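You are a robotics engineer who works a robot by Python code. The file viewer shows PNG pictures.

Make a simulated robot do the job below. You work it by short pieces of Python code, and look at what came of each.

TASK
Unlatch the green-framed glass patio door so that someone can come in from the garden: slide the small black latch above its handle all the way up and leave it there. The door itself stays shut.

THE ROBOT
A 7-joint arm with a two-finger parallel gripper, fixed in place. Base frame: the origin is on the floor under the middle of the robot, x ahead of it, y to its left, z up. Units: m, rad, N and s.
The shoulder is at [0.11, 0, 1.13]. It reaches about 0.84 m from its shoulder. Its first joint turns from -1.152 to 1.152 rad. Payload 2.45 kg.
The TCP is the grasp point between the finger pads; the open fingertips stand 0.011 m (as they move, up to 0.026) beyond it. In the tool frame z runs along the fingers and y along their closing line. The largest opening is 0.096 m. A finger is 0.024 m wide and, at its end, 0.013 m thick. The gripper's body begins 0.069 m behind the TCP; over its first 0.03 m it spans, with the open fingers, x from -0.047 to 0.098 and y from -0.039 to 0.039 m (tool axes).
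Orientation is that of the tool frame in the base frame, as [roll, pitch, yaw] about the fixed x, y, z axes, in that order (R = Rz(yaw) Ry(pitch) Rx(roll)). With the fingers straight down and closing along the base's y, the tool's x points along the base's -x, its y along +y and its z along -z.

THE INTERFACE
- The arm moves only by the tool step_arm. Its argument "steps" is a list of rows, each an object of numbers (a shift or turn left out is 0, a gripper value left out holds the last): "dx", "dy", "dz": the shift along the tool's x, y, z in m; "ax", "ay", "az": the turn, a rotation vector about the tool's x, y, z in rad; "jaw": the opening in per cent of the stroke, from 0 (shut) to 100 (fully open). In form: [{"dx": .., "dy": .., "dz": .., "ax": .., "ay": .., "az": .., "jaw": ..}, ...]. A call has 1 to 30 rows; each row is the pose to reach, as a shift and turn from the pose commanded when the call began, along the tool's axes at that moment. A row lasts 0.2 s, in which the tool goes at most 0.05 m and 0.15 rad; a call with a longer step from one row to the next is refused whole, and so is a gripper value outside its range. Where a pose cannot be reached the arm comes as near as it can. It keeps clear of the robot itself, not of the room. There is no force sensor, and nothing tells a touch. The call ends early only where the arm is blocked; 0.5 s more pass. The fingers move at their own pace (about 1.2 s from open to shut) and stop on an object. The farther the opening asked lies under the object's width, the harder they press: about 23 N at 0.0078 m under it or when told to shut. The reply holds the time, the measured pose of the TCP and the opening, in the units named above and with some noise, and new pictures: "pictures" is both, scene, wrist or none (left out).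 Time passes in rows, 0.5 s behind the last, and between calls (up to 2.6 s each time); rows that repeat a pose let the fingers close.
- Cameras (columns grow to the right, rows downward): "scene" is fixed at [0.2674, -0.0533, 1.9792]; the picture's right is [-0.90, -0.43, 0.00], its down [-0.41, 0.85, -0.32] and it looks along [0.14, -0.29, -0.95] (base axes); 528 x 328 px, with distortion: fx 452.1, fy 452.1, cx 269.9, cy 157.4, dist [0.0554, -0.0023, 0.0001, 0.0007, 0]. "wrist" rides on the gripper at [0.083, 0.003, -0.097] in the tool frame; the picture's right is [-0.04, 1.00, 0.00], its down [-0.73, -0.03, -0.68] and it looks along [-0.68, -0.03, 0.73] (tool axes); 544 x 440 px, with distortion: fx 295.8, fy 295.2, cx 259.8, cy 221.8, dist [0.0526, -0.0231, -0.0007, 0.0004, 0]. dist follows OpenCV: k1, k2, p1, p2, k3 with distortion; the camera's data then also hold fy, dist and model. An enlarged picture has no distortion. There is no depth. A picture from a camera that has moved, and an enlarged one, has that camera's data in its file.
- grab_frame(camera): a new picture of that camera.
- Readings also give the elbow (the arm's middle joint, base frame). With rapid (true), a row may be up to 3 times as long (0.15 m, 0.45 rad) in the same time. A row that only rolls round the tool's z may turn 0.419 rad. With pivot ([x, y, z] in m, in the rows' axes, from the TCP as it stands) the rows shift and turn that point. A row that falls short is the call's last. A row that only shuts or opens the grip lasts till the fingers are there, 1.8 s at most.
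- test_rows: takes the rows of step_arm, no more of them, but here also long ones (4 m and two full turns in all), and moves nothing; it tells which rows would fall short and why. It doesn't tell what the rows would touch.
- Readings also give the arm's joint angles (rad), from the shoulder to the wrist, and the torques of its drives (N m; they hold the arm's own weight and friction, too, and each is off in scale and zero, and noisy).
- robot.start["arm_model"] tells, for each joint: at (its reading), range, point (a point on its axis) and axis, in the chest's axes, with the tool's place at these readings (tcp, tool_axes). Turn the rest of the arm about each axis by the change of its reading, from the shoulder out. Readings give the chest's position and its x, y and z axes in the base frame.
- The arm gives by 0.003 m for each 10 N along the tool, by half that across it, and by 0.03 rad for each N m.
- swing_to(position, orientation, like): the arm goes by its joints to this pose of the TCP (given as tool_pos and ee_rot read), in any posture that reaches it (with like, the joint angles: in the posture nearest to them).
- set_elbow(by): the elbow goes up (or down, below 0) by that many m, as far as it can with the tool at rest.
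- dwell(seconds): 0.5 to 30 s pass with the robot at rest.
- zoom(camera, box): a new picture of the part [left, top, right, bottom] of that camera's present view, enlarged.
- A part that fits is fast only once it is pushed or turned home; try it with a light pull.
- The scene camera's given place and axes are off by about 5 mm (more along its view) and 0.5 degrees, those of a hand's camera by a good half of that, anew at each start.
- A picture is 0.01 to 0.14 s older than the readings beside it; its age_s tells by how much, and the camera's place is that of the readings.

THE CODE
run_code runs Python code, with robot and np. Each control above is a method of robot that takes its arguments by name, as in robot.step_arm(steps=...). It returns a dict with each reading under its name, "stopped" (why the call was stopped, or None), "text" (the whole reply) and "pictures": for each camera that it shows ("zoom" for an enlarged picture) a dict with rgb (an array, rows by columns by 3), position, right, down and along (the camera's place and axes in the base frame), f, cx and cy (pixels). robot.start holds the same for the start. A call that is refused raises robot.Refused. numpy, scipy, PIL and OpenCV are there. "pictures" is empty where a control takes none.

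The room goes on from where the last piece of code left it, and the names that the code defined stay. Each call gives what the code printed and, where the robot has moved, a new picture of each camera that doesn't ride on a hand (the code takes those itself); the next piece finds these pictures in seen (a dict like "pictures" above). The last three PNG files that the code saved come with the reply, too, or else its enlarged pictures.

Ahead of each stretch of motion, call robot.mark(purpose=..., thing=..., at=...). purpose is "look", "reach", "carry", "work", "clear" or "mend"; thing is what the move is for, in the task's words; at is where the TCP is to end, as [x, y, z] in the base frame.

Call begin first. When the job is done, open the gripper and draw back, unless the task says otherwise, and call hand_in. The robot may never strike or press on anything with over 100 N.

Request:
begin()

```text
The code runs in /workdir/runs/start0.
t: 0.0
tool_pos: [0.266, -0.3345, 1.3563]
ee_rot: [3.141, 0.0, 3.141]
gripper_width: 0.0961
joint angles: [0.869, 0.257, -0.394, 0.941, 0.106, 1.962, -1.213]
joint torques: [0.2, -8.08, -0.26, -5.45, -0.19, 0.03, 0.04]
elbow: [0.1717, -0.0902, 1.4362]
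chest position: [0.1104, -0.0003, 1.1291]
chest axes: [[1.0, 0.0002, 0.0], [-0.0002, 1.0, 0.0], [0.0, 0.0, 1.0]]
at 0 s; pictures: scene
```

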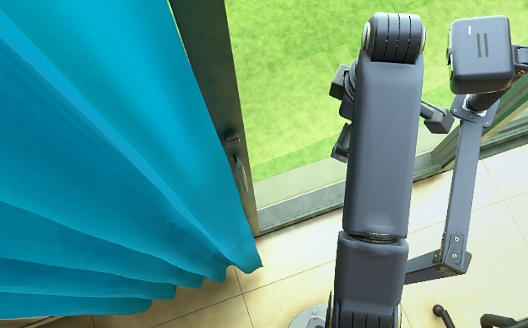

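```python
import json
from PIL import Image
print({k:(v if k!='pictures' else None) for k,v in robot.start.items()})
for k,v in robot.start['pictures'].items():
    print(k,{a:b for a,b in v.items() if a!='rgb'})
w=robot.grab_frame(camera='wrist')
print(w['text'])
print({a:b for a,b in w['pictures']['wrist'].items() if a!='rgb'})
Image.fromarray(w['pictures']['wrist']['rgb']).resize((1088,880),Image.LANCZOS).save('w0.png')
z=robot.zoom(camera='scene',box=[190,110,290,210])
print({a:b for a,b in z['pictures']['zoom'].items() if a!='rgb'})
Image.fromarray(z['pictures']['zoom']['rgb']).save('z0.png')
Image.fromarray(robot.start['pictures']['scene']['rgb']).resize((1584,984),Image.LANCZOS).save('s0.png')
```

```text
{'stopped': None, 'text': 't: 0.0\ntool_pos: [0.266, -0.3345, 1.3563]\nee_rot: [3.141, 0.0, 3.141]\ngripper_width: 0.0961\njoint angles: [0.869, 0.257, -0.394, 0.941, 0.106, 1.962, -1.213]\njoint torques: [0.2, -8.08, -0.26, -5.45, -0.19, 0.03, 0.04]\nelbow: [0.1717, -0.0902, 1.4362]\nchest position: [0.1104, -0.0003, 1.1291]\nchest axes: [[1.0, 0.0002, 0.0], [-0.0002, 1.0, 0.0], [0.0, 0.0, 1.0]]', 't': 0.0, 'tool_pos': [0.266, -0.3345, 1.3563], 'ee_rot': [3.141, 0.0, 3.141], 'gripper_width': 0.0961, 'joint angles': [0.869, 0.257, -0.394, 0.941, 0.106, 1.962, -1.213], 'joint torques': [0.2, -8.08, -0.26, -5.45, -0.19, 0.03, 0.04], 'elbow': [0.1717, -0.0902, 1.4362], 'chest position': [0.1104, -0.0003, 1.1291], 'chest axes': [[1.0, 0.0002, 0.0], [-0.0002, 1.0, 0.0], [0.0, 0.0, 1.0]], 'pictures': None, 'arm_model': {'at': [0.87005, 0.25726, -0.39479, 0.94021, 0.10612, 1.96123, -1.21283], 'range': [[-1.11701, 1.11701], [-1.46608, 2.05949], [-2.56563, 2.56563], [0.03491, 2.56563], [-2.86234, 2.86234], [-2.00713, 2.00713], [-3.00197, 3.00197]], 'point': [[0.0, 0.0, -0.116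], [0.0, 0.0, 0.0], [0.0159, -0.0188, 0.0935], [0.0607, -0.0885, 0.3053], [0.0907, -0.1601, 0.3671], [0.1563, -0.3354, 0.4441], [0.1563, -0.3354, 0.3791]], 'axis': [[0.0, 0.0, -1.0], [0.7643, 0.6448, 0.0], [0.164, -0.1944, 0.9671], [0.9454, 0.3109, -0.0978], [0.3242, -0.866, 0.3806], [0.9365, 0.3506, 0.0], [0.0, 0.0001, -1.0]], 'slides': [False, False, False, False, False, False, False], 'tcp': [0.1563, -0.3354, 0.2275], 'tool_axes': [[-1.0, -0.0002, 0.0], [-0.0002, 1.0, 0.0001], [0.0, 0.0001, -1.0]]}}
scene {'position': array([ 0.2674, -0.0533,  1.9792]), 'right': array([-0.9009, -0.4341,  0.    ]), 'down': array([-0.4117,  0.8543, -0.3173]), 'along': array([ 0.1377, -0.2858, -0.9483]), 'f': 452.1, 'cx': 269.9, 'cy': 157.4, 'fy': 452.1, 'dist': array([ 0.0554, -0.0023,  0.0001,  0.0007,  0.    ]), 'model': 'radial', 'age_s': 0.027}
wrist {'position': array([ 0.1838, -0.3317,  1.4536]), 'right': array([ 0.0386,  0.9992, -0.    ]), 'down': array([ 0.7338, -0.0283,  0.6789]), 'along': array([ 0.6784, -0.0263, -0.7342]), 'f': 295.8, 'cx': 259.8, 'cy': 221.8, 'fy': 295.2, 'dist': array([ 0.0526, -0.0231, -0.0007,  0.0004,  0.    ]), 'model': 'radial', 'age_s': 0.019}
taken
{'position': array([ 0.1838, -0.3317,  1.4536]), 'right': array([ 0.0386,  0.9992, -0.    ]), 'down': array([ 0.7338, -0.0283,  0.6789]), 'along': array([ 0.6784, -0.0263, -0.7342]), 'f': 295.8, 'cx': 259.8, 'cy': 221.8, 'fy': 295.2, 'dist': array([ 0.0526, -0.0231, -0.0007,  0.0004,  0.    ]), 'model': 'radial', 'age_s': 0.019}
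{'position': array([ 0.2674, -0.0533,  1.9792]), 'right': array([-0.9009, -0.4341,  0.    ]), 'down': array([-0.4117,  0.8543, -0.3173]), 'along': array([ 0.1377, -0.2858, -0.9483]), 'f': 1486.0, 'cx': 361.9, 'cy': 155.7, 'age_s': 0.027}
at 0 s; pictures: w0.png, z0.png, s0.png
```

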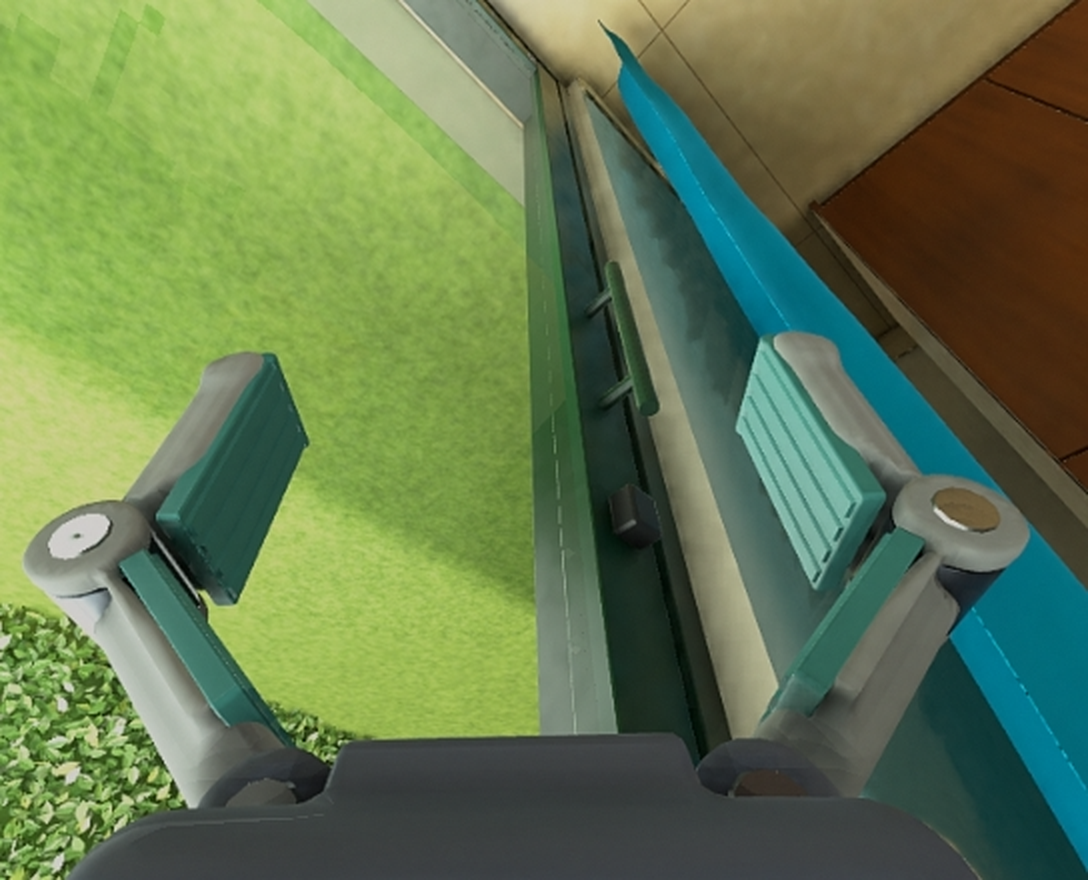

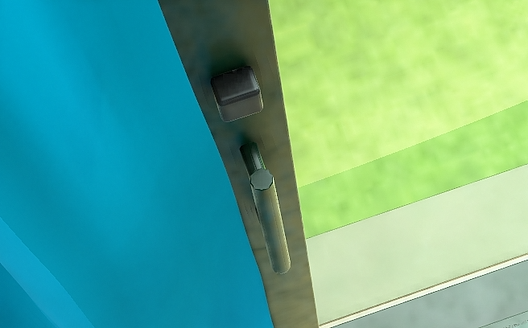

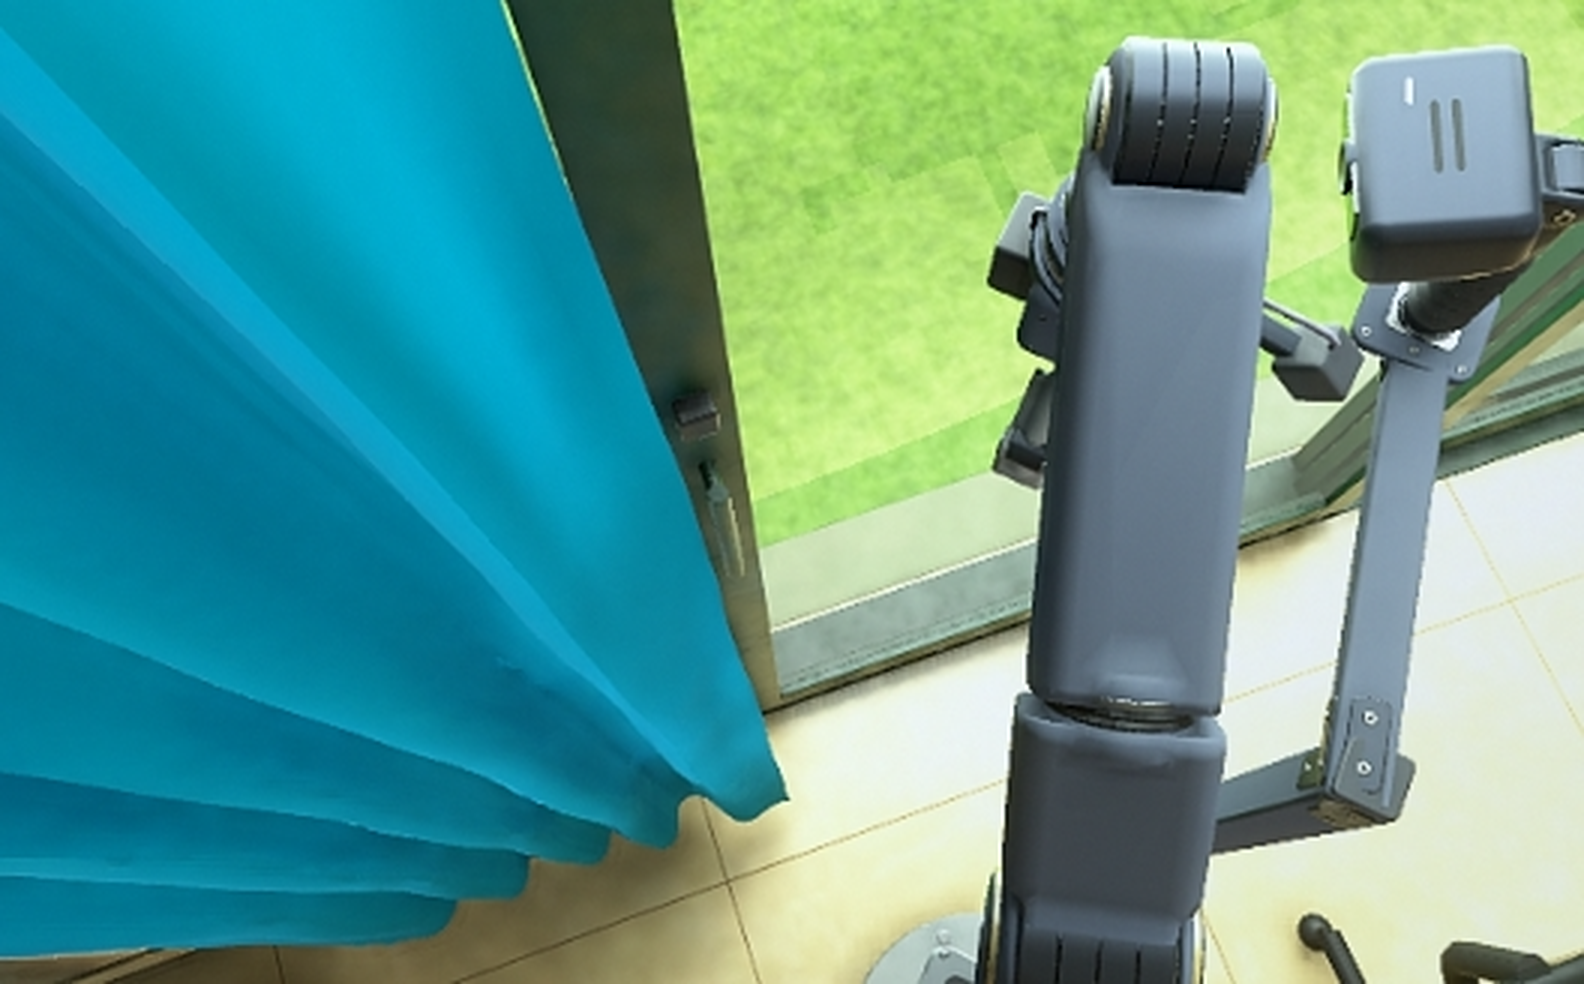

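```python
import cv2
def save(p,name,s=2):
    im=Image.fromarray(p['rgb']); im.resize((im.width*s,im.height*s),Image.LANCZOS).save(name)
def cam(p): return {a:b for a,b in p.items() if a!='rgb'}
zs=robot.zoom(camera='scene',box=[205,120,265,175])['pictures']['zoom']; print(cam(zs),zs['rgb'].shape); save(zs,'zs.png')
zw=robot.zoom(camera='wrist',box=[270,190,360,290])['pictures']['zoom']; print(cam(zw),zw['rgb'].shape); save(zw,'zw.png')
zw2=robot.zoom(camera='wrist',box=[230,100,400,300])['pictures']['zoom']; print(cam(zw2),zw2['rgb'].shape); save(zw2,'zw2.png')
```

```text
{'position': array([ 0.2674, -0.0533,  1.9792]), 'right': array([-0.9009, -0.4341,  0.    ]), 'down': array([-0.4117,  0.8543, -0.3173]), 'along': array([ 0.1377, -0.2858, -0.9483]), 'f': 2697.9, 'cx': 471.9, 'cy': 223.2, 'age_s': 0.027} (328, 528, 3)
{'position': array([ 0.1838, -0.3317,  1.4536]), 'right': array([ 0.0386,  0.9992, -0.    ]), 'down': array([ 0.7338, -0.0283,  0.6789]), 'along': array([ 0.6784, -0.0263, -0.7342]), 'f': 1306.9, 'cx': 29.6, 'cy': 140.4, 'age_s': 0.019} (442, 544, 3)
{'position': array([ 0.1838, -0.3317,  1.4536]), 'right': array([ 0.0386,  0.9992, -0.    ]), 'down': array([ 0.7338, -0.0283,  0.6789]), 'along': array([ 0.6784, -0.0263, -0.7342]), 'f': 656.6, 'cx': 151.1, 'cy': 268.2, 'age_s': 0.019} (442, 544, 3)
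at 0 s; pictures: zs.png, zw.png, zw2.png
```

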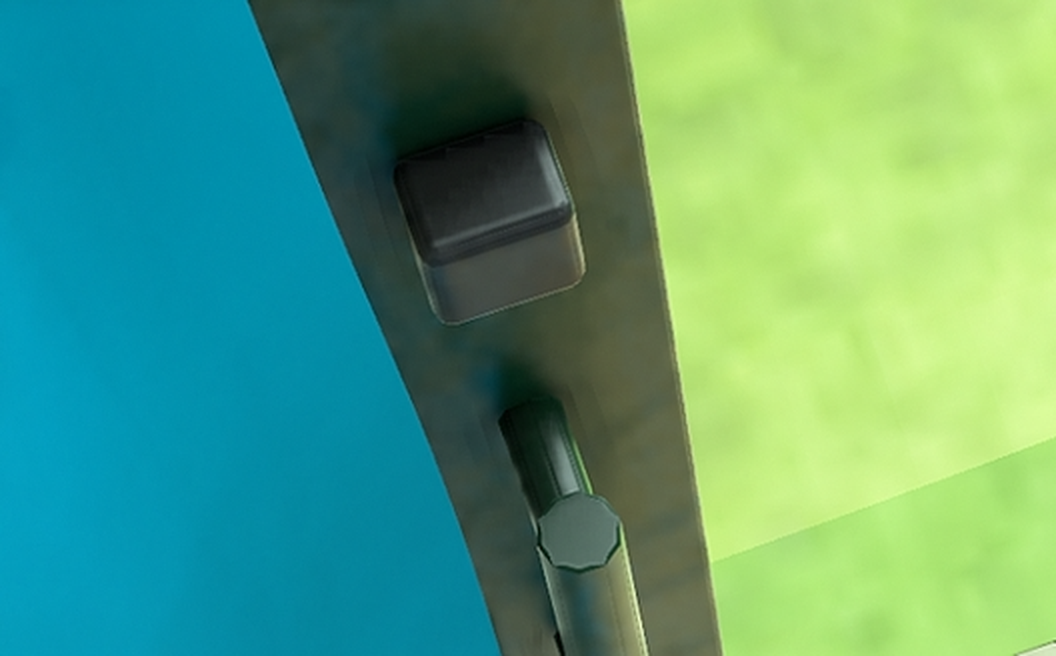

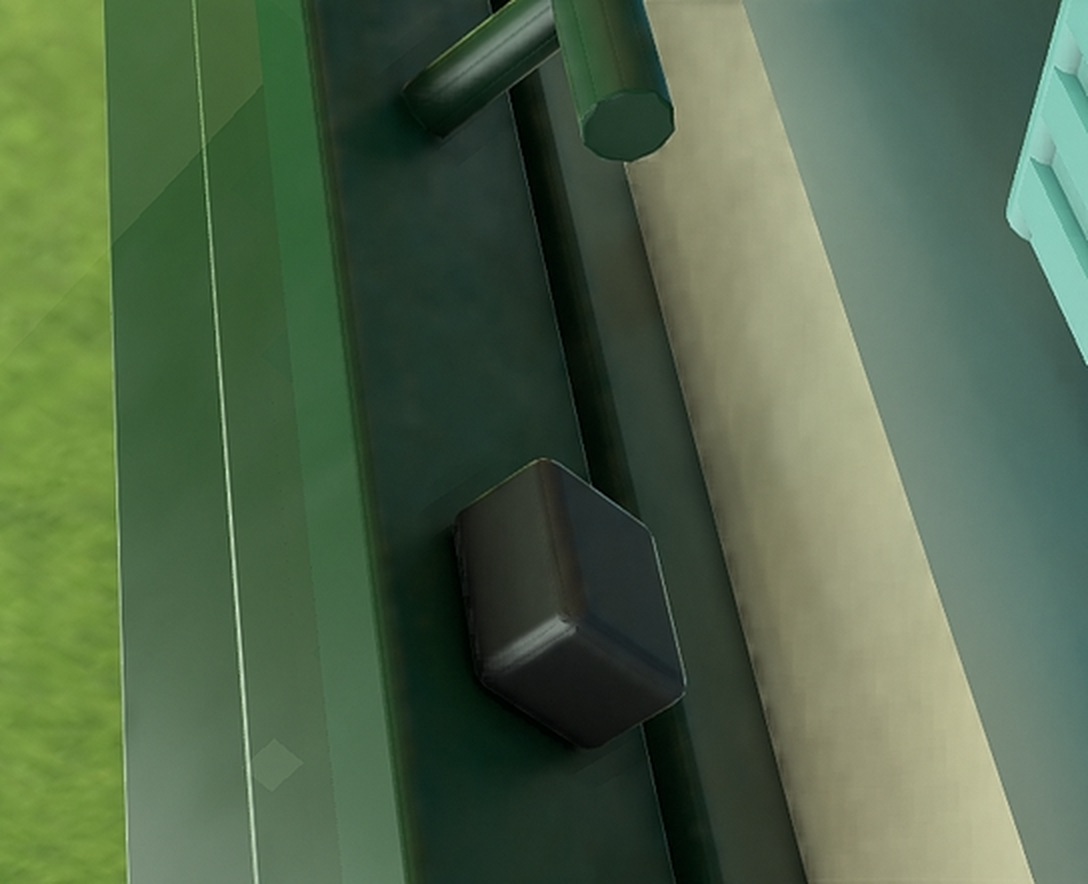

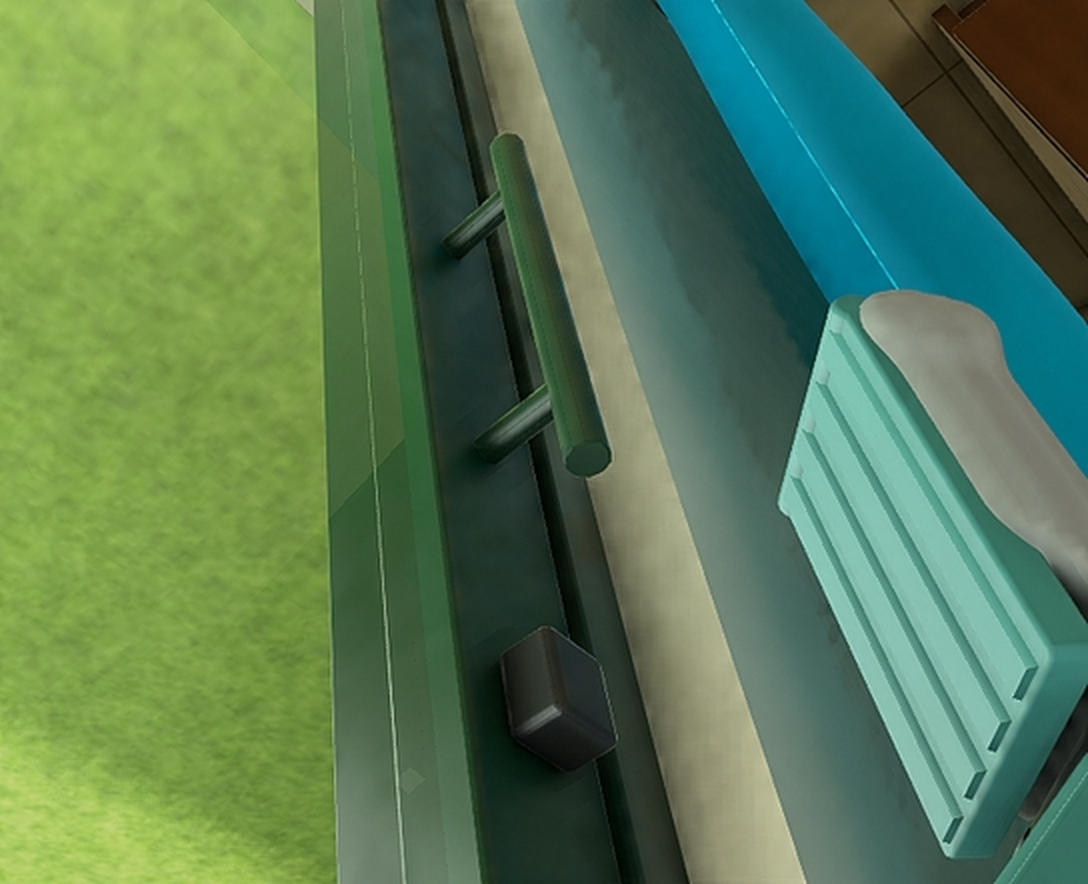

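```python
def ray(p,u,v):
    fy=p.get('fy',p['f'])
    if p.get('dist') is not None:
        K=np.array([[p['f'],0,p['cx']],[0,fy,p['cy']],[0,0,1]])
        x,y=cv2.undistortPoints(np.array([[[u,v]]],float),K,np.array(p['dist'],float))[0,0]
    else:
        x=(u-p['cx'])/p['f']; y=(v-p['cy'])/fy
    d=p['right']*x+p['down']*y+p['along']
    return np.array(p['position']),d/np.linalg.norm(d)
def tri(rays):
    A=np.zeros((3,3));b=np.zeros(3)
    for o,d in rays:
        M=np.eye(3)-np.outer(d,d);A+=M;b+=M@o
    X=np.linalg.solve(A,b)
    return X,[float(np.linalg.norm(np.cross(X-o,d))) for o,d in rays]
def proj(p,X):
    v=np.array(X)-p['position']; x=v@p['right']/(v@p['along']); y=v@p['down']/(v@p['along'])
    if p.get('dist') is not None:
        k1,k2,p1,p2,k3=p['dist'];r2=x*x+y*y;s=1+k1*r2+k2*r2*r2+k3*r2**3
        x,y=x*s+2*p1*x*y+p2*(r2+2*x*x),y*s+p1*(r2+2*y*y)+2*p2*x*y
    return np.array([p['cx']+p['f']*x,p['cy']+p.get('fy',p['f'])*y])
np.set_printoptions(precision=4,suppress=True)
pts={'handle top':((579,531),(627,125)),'top front glass':((572,212),(567,622)),'top front far':((428,260),(686,692)),'top back glass':((540,118),(478,680)),'top back far':((393,165),(590,750)),'bot front glass':((586,280),(543,458)),'bot front far':((445,325),(652,532))}
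P={}
for k,(a,b) in pts.items():
    X,e=tri([ray(zs,a[0]/2,a[1]/2),ray(zw,b[0]/2,b[1]/2)]);P[k]=X;print(k,X,np.round(e,4))
s0=robot.start['pictures']['scene']; w0=w['pictures']['wrist']
def onz(p,u,v,z):
    o,d=ray(p,u,v); return o+d*(z-o[2])/d[2]
for uv in [(765,712),(1030,620),(1240,548),(1340,515)]:
    print('floor',onz(s0,uv[0]/3,uv[1]/3,0))
print('curtain tip',tri([ray(s0,789/3,799/3),ray(w0,599/2,19/2)]))
print('handle bottom', tri([ray(z['pictures']['zoom'],281,268),ray(zw2,506/2,143/2)]))
```

```text
handle top [ 0.431  -0.2603  1.1586] [0.0028 0.0028]
top front glass [ 0.4367 -0.2808  1.2465] [0.0024 0.0024]
top front far [ 0.4518 -0.2647  1.2464] [0.0029 0.0029]
top back glass [ 0.4474 -0.2913  1.247 ] [0.0028 0.0028]
top back far [ 0.4634 -0.2757  1.2463] [0.0028 0.0028]
bot front glass [ 0.436  -0.2803  1.2197] [0.0026 0.0026]
bot front far [ 0.4515 -0.2645  1.2195] [0.0029 0.0029]
floor [ 0.454  -0.2912  0.    ]
floor [ 0.1606 -0.5835  0.    ]
floor [-0.0793 -0.8221  0.    ]
floor [-0.1957 -0.9359  0.    ]
curtain tip (array([ 0.3673, -0.1908,  0.0998]), [0.003846844785351499, 0.003846844785351427])
handle bottom (array([ 0.43  , -0.2599,  0.9586]), [0.001092631909153633, 0.0010926319091535653])
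at 0 s; pictures: none, as the robot has not moved
```

```python
U=np.array([np.cos(np.radians(45)),np.sin(np.radians(45)),0]); N=np.array([-U[1],U[0],0]); Z=np.array([0,0,1.])
O=np.array([0.4555,-0.2835,0])
def D(X): X=np.array(X)-O; return np.array([X@U,X@N,X[2]])
def B(u,n,z): return O+u*U+n*N+z*Z
for k in P: print(k,D(P[k]))
print('tcp',D(robot.start['tool_pos']),'shoulder',D([0.11,0,1.13]),'scene',D(s0['position']),'wrist',D(w0['position']))
# curtain edge in scene
im=s0['rgb'].astype(int)
blue=(im[...,2]>im[...,0]+70)&(im[...,2]>im[...,1]-5)&(im[...,2]>110)
edge=[]
for v in range(0,266,8):
    xs=np.where(blue[v,:280])[0]
    edge.append((xs.max()+0.5,v))
print(edge)
dash=np.array([(640,97),(690,175),(730,240),(790,325),(975,615),(1020,690),(1088,800)])/2
left=np.array([(618,80),(640,130),(700,235),(760,335),(950,635),(1010,740),(1088,870)])/2
for name,line in (('dash',dash),('left',left)):
    print(name)
    for q in line:
        r=ray(w0,*q); best=None
        for v in np.arange(0,264,0.5):
            u=np.interp(v,[e[1] for e in edge],[e[0] for e in edge])
            X,e=tri([r,ray(s0,u,v)])
            if best is None or e[0]<best[1]: best=(X,e[0],v)
        print(q,D(best[0]),round(best[1],4),best[2])
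za=robot.zoom(camera='wrist',box=[280,0,430,180])['pictures']['zoom']; save(za,'za.png')
zb=robot.zoom(camera='wrist',box=[400,260,544,440])['pictures']['zoom']; save(zb,'zb.png')
zc=robot.zoom(camera='scene',box=[120,0,300,140])['pictures']['zoom']; save(zc,'zc.png')
```

```text
handle top [-0.0009  0.0338  1.1586]
top front glass [-0.0114  0.0152  1.2465]
top front far [0.0107 0.0159 1.2464]
top back glass [-0.0113  0.0002  1.247 ]
top back far [ 0.0111 -0.      1.2463]
bot front glass [-0.0115  0.0161  1.2197]
bot front far [0.0106 0.0162 1.2195]
tcp [-0.1701  0.0979  1.3563] shoulder [-0.0438  0.4448  1.13  ] scene [0.0298 0.2958 1.9792] wrist [-0.2262  0.158   1.4536]
[(np.float64(165.5), 0), (np.float64(168.5), 8), (np.float64(171.5), 16), (np.float64(174.5), 24), (np.float64(176.5), 32), (np.float64(179.5), 40), (np.float64(183.5), 48), (np.float64(186.5), 56), (np.float64(189.5), 64), (np.float64(192.5), 72), (np.float64(195.5), 80), (np.float64(199.5), 88), (np.float64(202.5), 96), (np.float64(205.5), 104), (np.float64(208.5), 112), (np.float64(211.5), 120), (np.float64(214.5), 128), (np.float64(217.5), 136), (np.float64(220.5), 144), (np.float64(224.5), 152), (np.float64(227.5), 160), (np.float64(230.5), 168), (np.float64(232.5), 176), (np.float64(235.5), 184), (np.float64(238.5), 192), (np.float64(240.5), 200), (np.float64(242.5), 208), (np.float64(245.5), 216), (np.float64(248.5), 224), (np.float64(251.5), 232), (np.float64(253.5), 240), (np.float64(255.5), 248), (np.float64(258.5), 256), (np.float64(258.5), 264)]
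dash
[320.   48.5] [0.0133 0.1191 0.6115] 0.0003 248.0
[345.   87.5] [0.0143 0.1237 0.8932] 0.0 235.0
[365. 120.] [0.0162 0.1246 1.0272] 0.0002 226.0
[395.  162.5] [0.0185 0.1283 1.1469] 0.0001 217.0
[487.5 307.5] [0.0197 0.1278 1.3382] 0.0002 191.5
[510. 345.] [0.0204 0.127  1.3645] 0.0002 186.5
[544. 400.] [0.0212 0.1267 1.3959] 0.0001 180.5
left
[309.  40.] [0.0116 0.1053 0.4792] 0.0003 249.0
[320.  65.] [0.0123 0.1027 0.7056] 0.0002 238.0
[350.  117.5] [0.016  0.1078 0.9906] 0.0001 221.5
[380.  167.5] [0.0189 0.1113 1.1377] 0.0 209.5
[475.  317.5] [0.0201 0.1179 1.3415] 0.0002 185.0
[505. 370.] [0.021  0.1172 1.3768] 0.0 178.0
[544. 435.] [0.0211 0.118  1.4111] 0.0001 171.5
at 0 s; pictures: za.png, zb.png, zc.png
```

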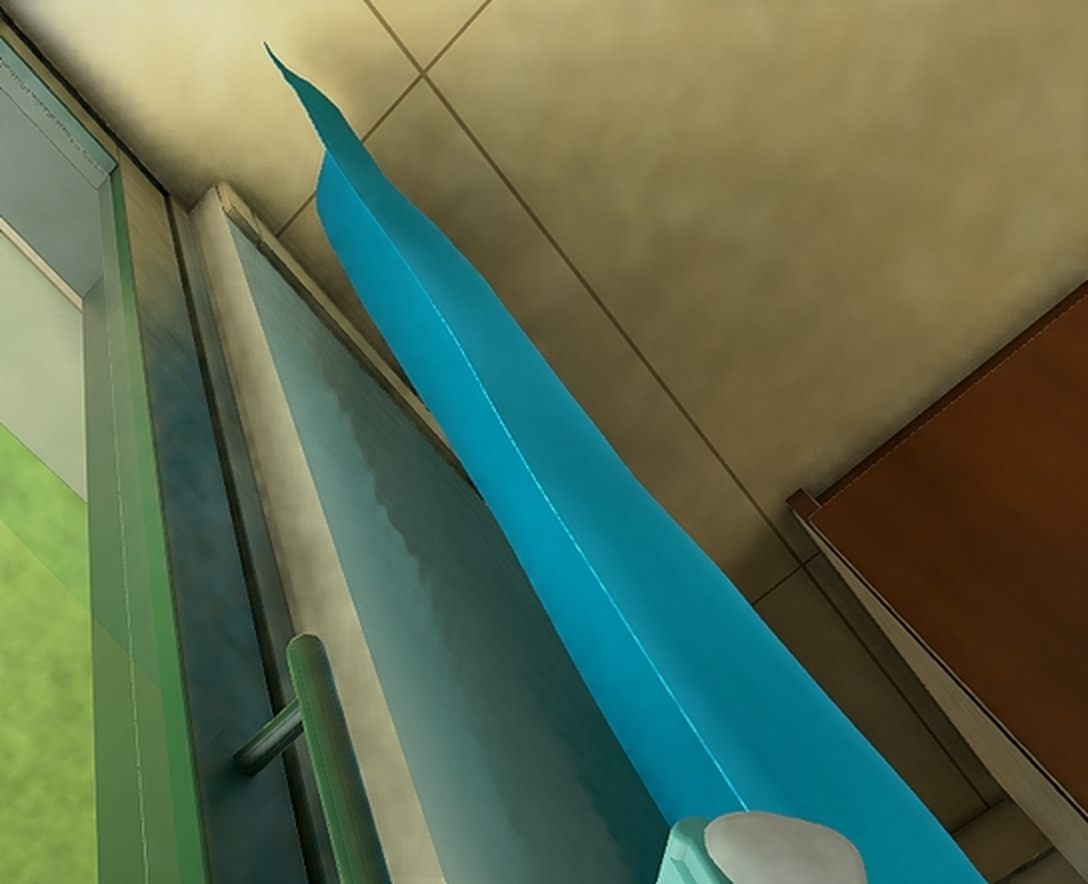

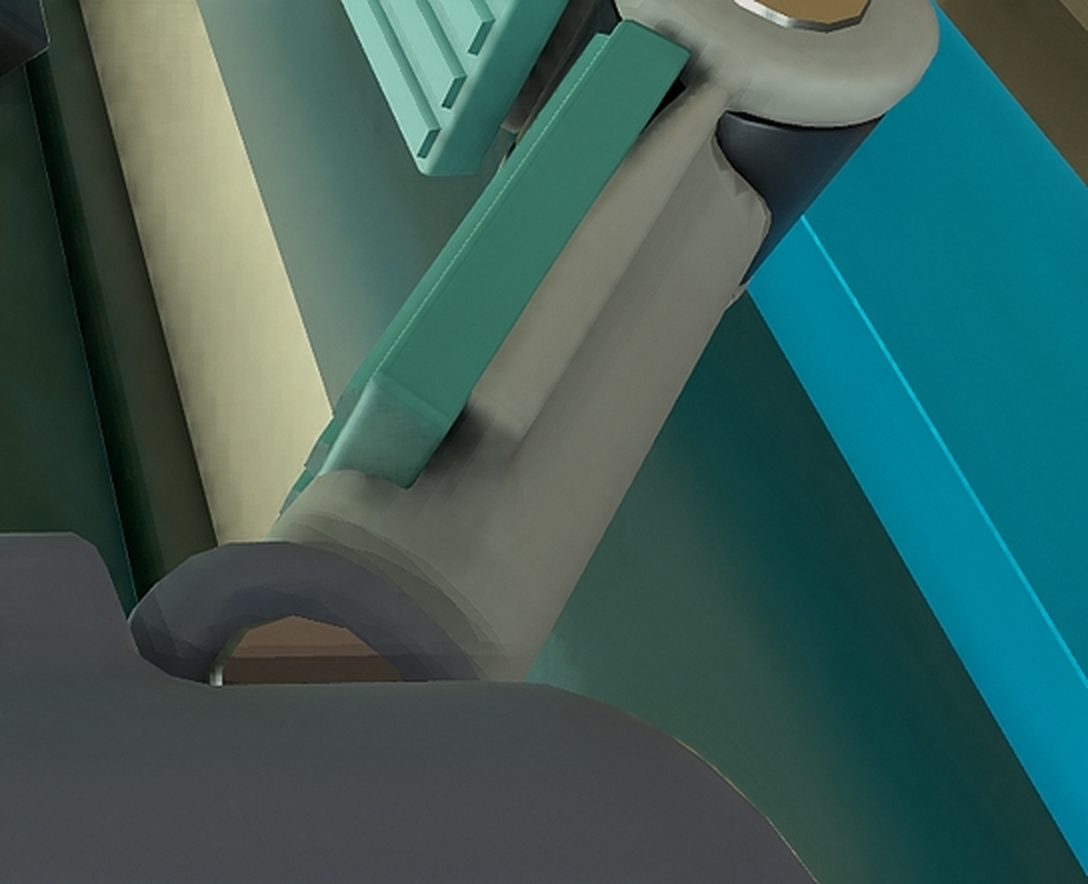

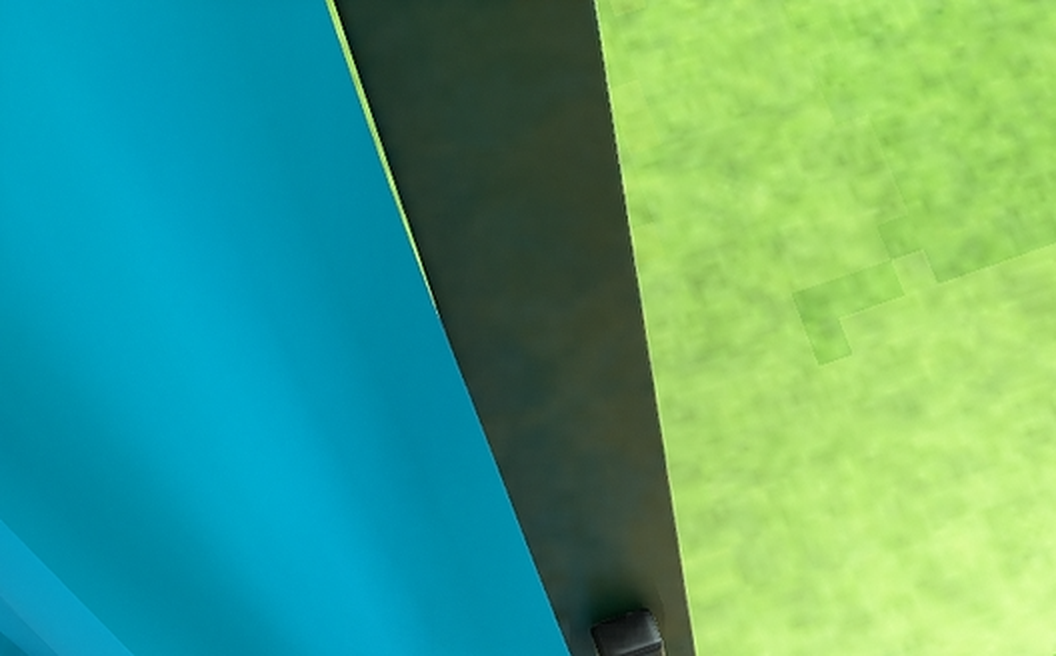

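```python
from scipy.spatial.transform import Rotation as Rot, Slerp
from scipy.optimize import least_squares
am=robot.start['arm_model']; CH=np.array(robot.start['chest position'])
q0=np.array(am['at']); rng=np.array(am['range'])
def fk(q):
    R=np.eye(3);t=np.zeros(3);pts=[];axs=[]
    for i in range(7):
        a=np.array(am['axis'][i]);a=a/np.linalg.norm(a);p=np.array(am['point'][i])
        pts.append(R@p+t+CH);axs.append(R@a)
        Ri=Rot.from_rotvec(a*(q[i]-q0[i])).as_matrix()
        t=R@(p-Ri@p)+t;R=R@Ri
    return R@np.array(am['tcp'])+t+CH, R@np.array(am['tool_axes']).T, np.array(pts), np.array(axs)
def Rdoor(th,pitch=0):
    th=np.radians(th);p=np.radians(pitch)
    zz=(np.sin(th)*U-np.cos(th)*N)*np.cos(p)-Z*np.sin(p); xx=-np.cos(th)*U-np.sin(th)*N
    return np.column_stack([xx,np.cross(zz,xx),zz])
def ik(X,R,qi,w=1e-3):
    def f(q):
        p,r,_,_=fk(q); return np.r_[p-X,0.2*Rot.from_matrix(R.T@r).as_rotvec(),w*(q-qi)]
    s=least_squares(f,np.clip(qi,rng[:,0]+1e-3,rng[:,1]-1e-3),bounds=(rng[:,0],rng[:,1]));return s.x,np.linalg.norm(s.fun[:6])
for uv in [(789,799),(750,820),(690,795),(660,848),(612,835),(590,863),(528,858),(510,898),(458,902),(430,938)]:
    print('hem',D(onz(s0,uv[0]/3,uv[1]/3,0.1)))
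X0=np.array(robot.start['tool_pos']);R0=Rot.from_euler('xyz',robot.start['ee_rot']).as_matrix()
for th in (20,25,30,35):
    R1=Rdoor(th); X1=B(0,0.009,1.233)-0.024*R1[:,2]
    sl=Slerp([0,1],Rot.from_matrix([R0,R1])); q=q0.copy()
    print('th',th,'rot',np.linalg.norm(Rot.from_matrix(R0.T@R1).as_rotvec()))
    for s in np.linspace(0,1,21)[1:]:
        q,e=ik(X0+(X1-X0)*s,sl(s).as_matrix(),q)
        if round(s*20)%4==0: print(round(s,2),q,round(e,4),'elb',D(fk(q)[2][3]),'wr',D(fk(q)[2][5]))
def rows_from(poses,Xc,Rc,jaws=None):
    rows=[]
    for i,(X,R) in enumerate(poses):
        d=Rc.T@(X-Xc);a=Rot.from_matrix(Rc.T@R).as_rotvec()
        r=dict(dx=float(d[0]),dy=float(d[1]),dz=float(d[2]),ax=float(a[0]),ay=float(a[1]),az=float(a[2]))
        if jaws is not None and jaws[i] is not None: r['jaw']=float(jaws[i])
        rows.append(r)
    return rows
R1=Rdoor(28); X1=B(0,0.009,1.233)-0.024*R1[:,2]
sl=Slerp([0,1],Rot.from_matrix([R0,R1]))
t=robot.test_rows(steps=rows_from([(X0+(X1-X0)*s,sl(s).as_matrix()) for s in np.linspace(0,1,21)[1:]],X0,R0))
print(t)
zm=robot.zoom(camera='scene',box=[330,0,528,328])['pictures']['zoom']; save(zm,'zm.png',3)
```

```text
hem [0.002  0.1316 0.1   ]
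hem [0.0602 0.1402 0.1   ]
hem [0.1263 0.0825 0.1   ]
hem [0.1846 0.1345 0.1   ]
hem [0.2401 0.0973 0.1   ]
hem [0.2776 0.1218 0.1   ]
hem [0.3531 0.0883 0.1   ]
hem [0.3884 0.1289 0.1   ]
hem [0.4536 0.1108 0.1   ]
hem [0.4984 0.1416 0.1   ]
th 20 rot 1.864376297323448
0.2 [ 0.75   -0.0385 -0.3047  1.4143  0.0345  1.4398 -1.2328] 0.0 elb [-0.0516  0.43    1.4523] wr [-0.1287  0.1538  1.5367]
0.4 [ 0.6921 -0.2489 -0.2471  1.802   0.0244  0.9331 -1.3256] 0.0 elb [-0.0555  0.4968  1.4482] wr [-0.1007  0.2029  1.479 ]
0.6 [ 0.546  -0.3758 -0.3107  2.1391  0.0909  0.4008 -1.5357] 0.0 elb [-0.0743  0.5334  1.4387] wr [-0.0854  0.2366  1.4044]
0.8 [ 0.0284 -0.4517 -0.7077  2.4063 -0.0209 -0.1783 -1.6966] 0.0 elb [-0.1405  0.5204  1.4284] wr [-0.0805  0.2485  1.3196]
1.0 [-0.562  -0.4063 -1.3438  2.5441 -0.427  -0.7944 -1.6771] 0.0 elb [-0.1684  0.4449  1.4277] wr [-0.0823  0.2351  1.233 ]
th 25 rot 1.9067460246425312
0.2 [ 0.758  -0.0372 -0.3098  1.4135  0.0554  1.4405 -1.2586] 0.0 elb [-0.0518  0.4297  1.4523] wr [-0.1326  0.1544  1.5366]
0.4 [ 0.6968 -0.2457 -0.27    1.7998  0.0837  0.9367 -1.4011] 0.0 elb [-0.0558  0.4959  1.4483] wr [-0.1091  0.2033  1.4785]
0.6 [ 0.4888 -0.3772 -0.3948  2.1323  0.2244  0.4176 -1.7101] 0.0 elb [-0.0817  0.532   1.4383] wr [-0.0983  0.2355  1.4035]
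0.8 [-0.1757 -0.5535 -0.8836  2.3882  0.1267 -0.139  -1.9607] 0.0 elb [-0.1827  0.5152  1.4126] wr [-0.0974  0.2445  1.3188]
1.0 [-0.6943 -0.8031 -1.3558  2.5058 -0.2909 -0.5791 -2.1174] 0.0 elb [-0.2732  0.438   1.3572] wr [-0.1017  0.2271  1.233 ]
th 30 rot 1.951150745260982
0.2 [ 0.7662 -0.0352 -0.315   1.412   0.0767  1.4425 -1.2845] 0.0 elb [-0.0521  0.4291  1.4522] wr [-0.1365  0.1549  1.5364]
0.4 [ 0.7028 -0.2403 -0.2922  1.7958  0.1438  0.945  -1.4766] 0.0 elb [-0.0559  0.4944  1.4486] wr [-0.1174  0.2033  1.4779]
0.6 [ 0.4463 -0.3738 -0.4689  2.1221  0.36    0.4482 -1.8834] 0.0 elb [-0.0871  0.5294  1.4383] wr [-0.1112  0.2336  1.4025]
0.8 [-0.2985 -0.6491 -0.9877  2.3638  0.2892 -0.0882 -2.2244] 0.0 elb [-0.2161  0.5093  1.3952] wr [-0.1138  0.2393  1.3179]
1.0 [-0.7404 -1.0511 -1.327   2.4584 -0.1425 -0.4043 -2.4437] 0.0 elb [-0.3212  0.4298  1.295 ] wr [-0.1203  0.2174  1.233 ]
th 35 rot 1.9974374600133624
0.2 [ 0.7745 -0.0324 -0.3202  1.4098  0.0983  1.4456 -1.3103] 0.0 elb [-0.0523  0.4283  1.4522] wr [-0.1404  0.1553  1.5362]
0.4 [ 0.7093 -0.2325 -0.3142  1.7902  0.2036  0.9582 -1.5512] 0.0 elb [-0.056   0.4921  1.4489] wr [-0.1258  0.2028  1.4773]
0.6 [ 0.4262 -0.3624 -0.5286  2.1084  0.4974  0.4951 -2.0541] 0.0 elb [-0.0892  0.5254  1.4391] wr [-0.1239  0.2309  1.4015]
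0.8 [-0.3722 -0.7228 -1.0574  2.3335  0.4877 -0.0231 -2.5056] 0.0 elb [-0.2395  0.5037  1.3799] wr [-0.1299  0.2328  1.3169]
1.0 [-0.7694 -1.2151 -1.3026  2.4034  0.072  -0.251  -2.7697] 0.0 elb [-0.3439  0.4223  1.2482] wr [-0.138   0.2061  1.233 ]
{'stopped': None, 'text': 'every row is in reach', 'every row is in reach': '', 'pictures': {}}
at 0 s; pictures: scene, zm.png
```

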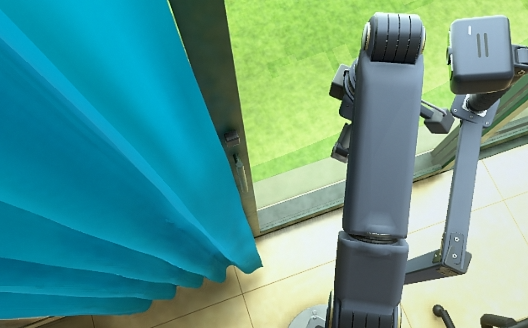

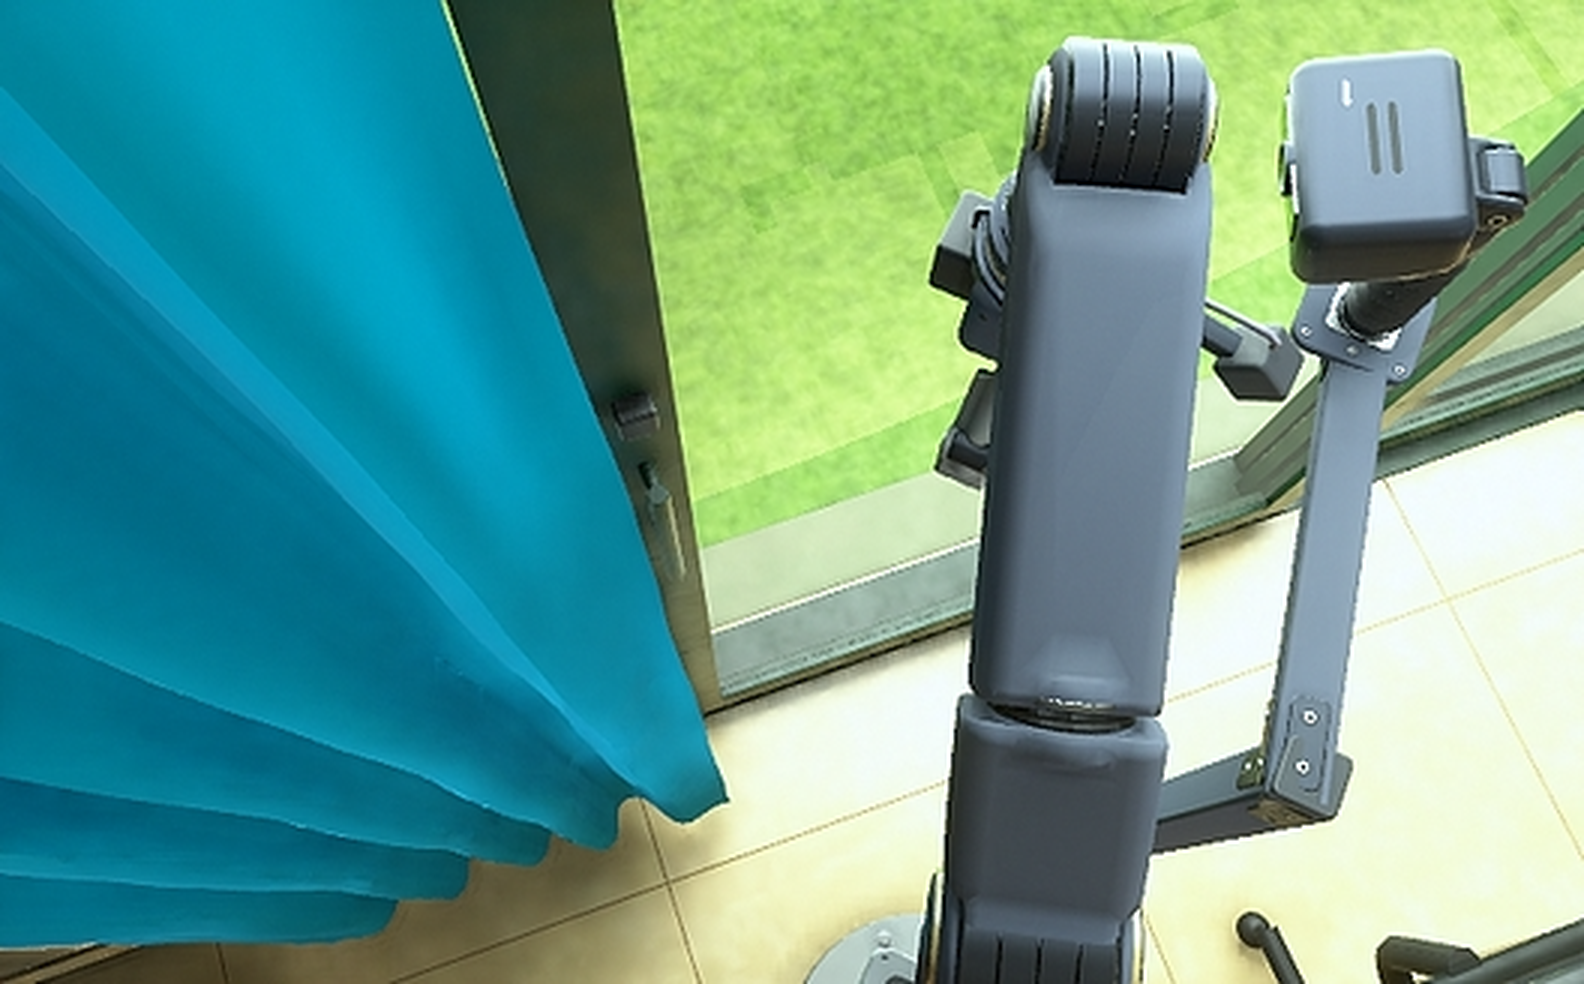

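```python
def line(Xa,Ra,Xb,Rb,n):
    sl=Slerp([0,1],Rot.from_matrix([Ra,Rb]))
    return [(Xa+(Xb-Xa)*s,sl(s).as_matrix()) for s in np.linspace(0,1,n+1)[1:]]
for tgt in ([0.0,-0.45,1.356],[0.05,-0.55,1.2],[0.0,-0.35,1.1],[0.05,-0.6,1.05]):
    t=robot.test_rows(steps=rows_from(line(X0,R0,np.array(tgt),R0,20),X0,R0)); print(tgt,t['text'][:600]);print()
R1=Rdoor(30); X1=B(0.003,0.009,1.233)-0.024*R1[:,2]
for j1 in np.arange(-1.1,1.11,0.2):
    def f(x):
        q=np.r_[j1,x];p,r,_,_=fk(q); return np.r_[p-X1,0.2*Rot.from_matrix(R1.T@r).as_rotvec()]
    for init in ([-0.5,-0.8,2.45,0.3,-0.5,-2.0],[-0.3,-0.3,2.45,0.8,-0.5,-2.5],[-1.0,-1.3,2.45,0,-0.4,-2.4]):
        s=least_squares(f,init,bounds=(rng[1:,0],rng[1:,1]))
        if np.linalg.norm(s.fun)<1e-4:
            q=np.r_[j1,s.x];print(np.round(q,2),'elb',fk(q)[2][3],D(fk(q)[2][3]));break
```

```text
[0.0, -0.45, 1.356] would fall short: row 5, 6, 7, 8, 9, 10, 11, 12, 13, 14, 15, 16, 17, 18, 19, 20 (row 5: the arm would meet the robot's body; short by 0.013 m and 0.0 rad; no clear posture reaches the last pose from here; it does with the tool turned by [-0.524, 0.0, 0.0] rad about the base axes)

[0.05, -0.55, 1.2] would fall short: row 5, 6, 7, 8, 9, 10, 11, 12, 13, 14, 15, 16, 17, 18, 19, 20 (row 5: the arm would meet the robot's body; short by 0.007 m and 0.0 rad; no clear posture reaches the last pose from here; it does with the tool turned by [-0.262, 0.0, 0.0] rad about the base axes)

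[0.0, -0.35, 1.1] would fall short: row 10, 11, 12, 13, 14, 15, 16, 17, 18, 19, 20 (row 10: the arm would meet the robot's body; short by 0.008 m and 0.0 rad; another posture of the arm reaches the last pose)

[0.05, -0.6, 1.05] would fall short: row 5, 6, 7, 8, 9, 10, 11, 12, 13, 14, 15, 16, 17, 18, 19, 20 (row 5: the arm would meet the robot's body; short by 0.01 m and 0.0 rad; no clear posture reaches the last pose from here; it does with the tool turned by [-0.262, 0.0, 0.0] rad about the base axes)

[-0.7  -0.86 -1.38  2.46 -0.48 -0.48 -2.01] elb [-0.057  -0.177   1.3423] [-0.2871  0.4378  1.3423]
[-0.3   0.14 -1.46  2.46 -0.95 -1.26 -0.96] elb [ 0.1632 -0.0128  1.4481] [-0.0153  0.3981  1.4481]
[-0.1   0.05 -1.22  2.46 -0.95 -1.19 -1.01] elb [ 0.1399 -0.0235  1.4505] [-0.0393  0.407   1.4505]
[ 0.1   0.04 -1.01  2.46 -0.95 -1.17 -1.03] elb [ 0.1342 -0.0263  1.4508] [-0.0454  0.4091  1.4508]
[ 0.3   0.03 -0.81  2.46 -0.95 -1.16 -1.03] elb [ 0.1313 -0.0277  1.4509] [-0.0484  0.4101  1.4509]
[ 0.5   0.02 -0.6   2.46 -0.95 -1.16 -1.04] elb [ 0.1294 -0.0287  1.4509] [-0.0504  0.4107  1.4509]
[ 0.7   0.02 -0.4   2.46 -0.95 -1.15 -1.04] elb [ 0.1281 -0.0294  1.4509] [-0.0519  0.4112  1.4509]
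[ 0.9   0.02 -0.2   2.46 -0.95 -1.15 -1.04] elb [ 0.1269 -0.03    1.4509] [-0.0531  0.4116  1.4509]
[ 1.1   0.02  0.    2.46 -0.95 -1.15 -1.05] elb [ 0.1258 -0.0305  1.4509] [-0.0542  0.412   1.4509]
at 0 s; pictures: scene
```

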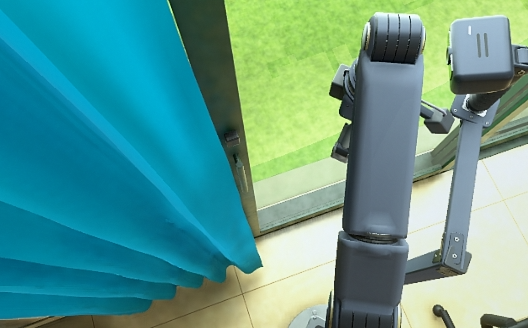

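```python
def totool(p,X,R):
    c=dict(p); c['position']=R.T@(np.array(p['position'])-X)
    for k in('right','down','along'): c[k]=R.T@np.array(p[k])
    return c
wt=totool(w0,X0,R0); print(wt['position'])
for nm,a,b in [('tip+x',(272,353),(762,338)),('tip-x',(308,443),(737,428)),('base+x',(160,520),(870,492)),('base-x',(232,602),(818,590))]:
    for uv,y in((a,-0.048),(b,0.048)):
        o,d=ray(wt,uv[0]/2,uv[1]/2); print(nm,o+d*(y-o[1])/d[1])
R1=Rdoor(30); XG=B(0.003,0.009,1.233)-0.024*R1[:,2]
XP=XG+(-0.035*U+0.030*N)
print('grasp',D(XG),'pre',D(XP))
def ease(n):
    # trapezoid speed profile
    v=np.ones(n); k=min(3,n//2)
    for i in range(k): v[i]=v[-1-i]=(i+1)/(k+1)
    return np.cumsum(v)/v.sum()
S=ease(18); sl=Slerp([0,1],Rot.from_matrix([R0,R1]))
C=B(-0.13,0.095,1.25)
poses=[((1-s)**2*X0+2*s*(1-s)*C+s*s*XP, sl(min(s,1)).as_matrix()) for s in S]
jaws=[100-50*min(1,s*1.3) for s in S]
body=[np.array([x,y,z_]) for x in(-0.055,0.115) for y in(-0.045,0.045) for z_ in(-0.069,-0.13)]+[np.array([x,y,z_]) for x in(-0.012,0.012) for y in(-0.065,0.065) for z_ in(0.026,-0.03)]
q=q0.copy()
for (X,R) in poses:
    pb=np.array([D(X+R@b) for b in body]); q,e=ik(X,R,q)
    print(D(X),'min n',pb[:,1].min().round(3),'curtain',np.hypot(pb[:,0]-0.019,pb[:,1]-0.128).min().round(3),q.round(2),round(e,4))
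rows1=rows_from(poses,X0,R0,jaws)
print(robot.test_rows(steps=rows1)['text'])
full=poses+line(XP,R1,XG,R1,3)+line(XG,R1,XG+0.08*Z,R1,4)+line(XG+0.08*Z,R1,XG+0.08*Z-0.09*U+0.06*N,R1,4)
print(robot.test_rows(steps=rows_from(full,X0,R0))['text'])
```

```text
[ 0.0822  0.0028 -0.0973]
tip+x [ 0.0181 -0.048   0.0001]
tip+x [0.0158 0.048  0.0033]
tip-x [-0.0062 -0.048   0.0005]
tip-x [-0.0075  0.048   0.003 ]
base+x [ 0.0216 -0.048  -0.0449]
base+x [ 0.0202  0.048  -0.0419]
base-x [-0.0024 -0.048  -0.0425]
base-x [-0.0032  0.048  -0.0419]
grasp [-0.009   0.0298  1.233 ] pre [-0.044   0.0598  1.233 ]
[-0.1687  0.0978  1.3528] min n 0.029 curtain 0.121 [ 0.86  0.22 -0.39  1.01  0.1   1.91 -1.22] 0.0
[-0.1659  0.0976  1.3459] min n 0.033 curtain 0.115 [ 0.84  0.16 -0.38  1.11  0.09  1.81 -1.23] 0.0
[-0.1616  0.097   1.3359] min n 0.036 curtain 0.108 [ 0.81  0.08 -0.36  1.25  0.08  1.66 -1.26] 0.0
[-0.1554  0.0961  1.3233] min n 0.031 curtain 0.102 [ 0.8  -0.02 -0.34  1.42  0.08  1.48 -1.3 ] 0.0
[-0.1489  0.0948  1.3116] min n 0.028 curtain 0.097 [ 0.78 -0.11 -0.33  1.57  0.09  1.31 -1.36] 0.0
[-0.1419  0.0933  1.3006] min n 0.025 curtain 0.093 [ 0.77 -0.19 -0.33  1.71  0.11  1.14 -1.44] 0.0
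[-0.1345  0.0914  1.2904] min n 0.023 curtain 0.09 [ 0.74 -0.26 -0.34  1.84  0.15  0.98 -1.53] 0.0
[-0.1267  0.0893  1.2809] min n 0.023 curtain 0.087 [ 0.7  -0.32 -0.37  1.96  0.21  0.82 -1.65] 0.0
[-0.1185  0.0869  1.2723] min n 0.023 curtain 0.086 [ 0.63 -0.37 -0.43  2.07  0.28  0.67 -1.78] 0.0
[-0.1099  0.0842  1.2645] min n 0.023 curtain 0.084 [ 0.5  -0.42 -0.53  2.17  0.35  0.52 -1.94] 0.0
[-0.1009  0.0813  1.2575] min n 0.024 curtain 0.082 [ 0.31 -0.5  -0.67  2.26  0.39  0.36 -2.08] 0.0
[-0.0915  0.078   1.2512] min n 0.024 curtain 0.079 [ 0.1  -0.6  -0.81  2.34  0.38  0.2  -2.19] 0.0
[-0.0816  0.0745  1.2458] min n 0.024 curtain 0.073 [-0.1  -0.71 -0.94  2.4   0.31  0.04 -2.27] 0.0
[-0.0714  0.0706  1.2411] min n 0.026 curtain 0.067 [-0.26 -0.84 -1.05  2.46  0.21 -0.09 -2.35] 0.0
[-0.0607  0.0665  1.2373] min n 0.028 curtain 0.061 [-0.4  -0.97 -1.14  2.49  0.1  -0.19 -2.43] 0.0
[-0.0525  0.0632  1.2349] min n 0.029 curtain 0.057 [-0.49 -1.07 -1.2   2.5   0.01 -0.24 -2.49] 0.0
[-0.0469  0.0609  1.2336] min n 0.031 curtain 0.055 [-0.54 -1.13 -1.24  2.51 -0.06 -0.26 -2.53] 0.0
[-0.044   0.0598  1.233 ] min n 0.031 curtain 0.053 [-0.57 -1.17 -1.26  2.51 -0.09 -0.27 -2.55] 0.0
every row is in reach
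would fall short: row 14, 15, 16, 17, 18, 19, 20, 21, 22, 23, 24, 25, 26, 27, 28, 29 (row 14: the arm would meet the robot's body; short by 0.003 m and 0.035 rad; no clear posture reaches the last pose from here; it does with the tool turned by [-0.07, -0.244, 0.0] rad about the base axes)
at 0 s; pictures: scene
```

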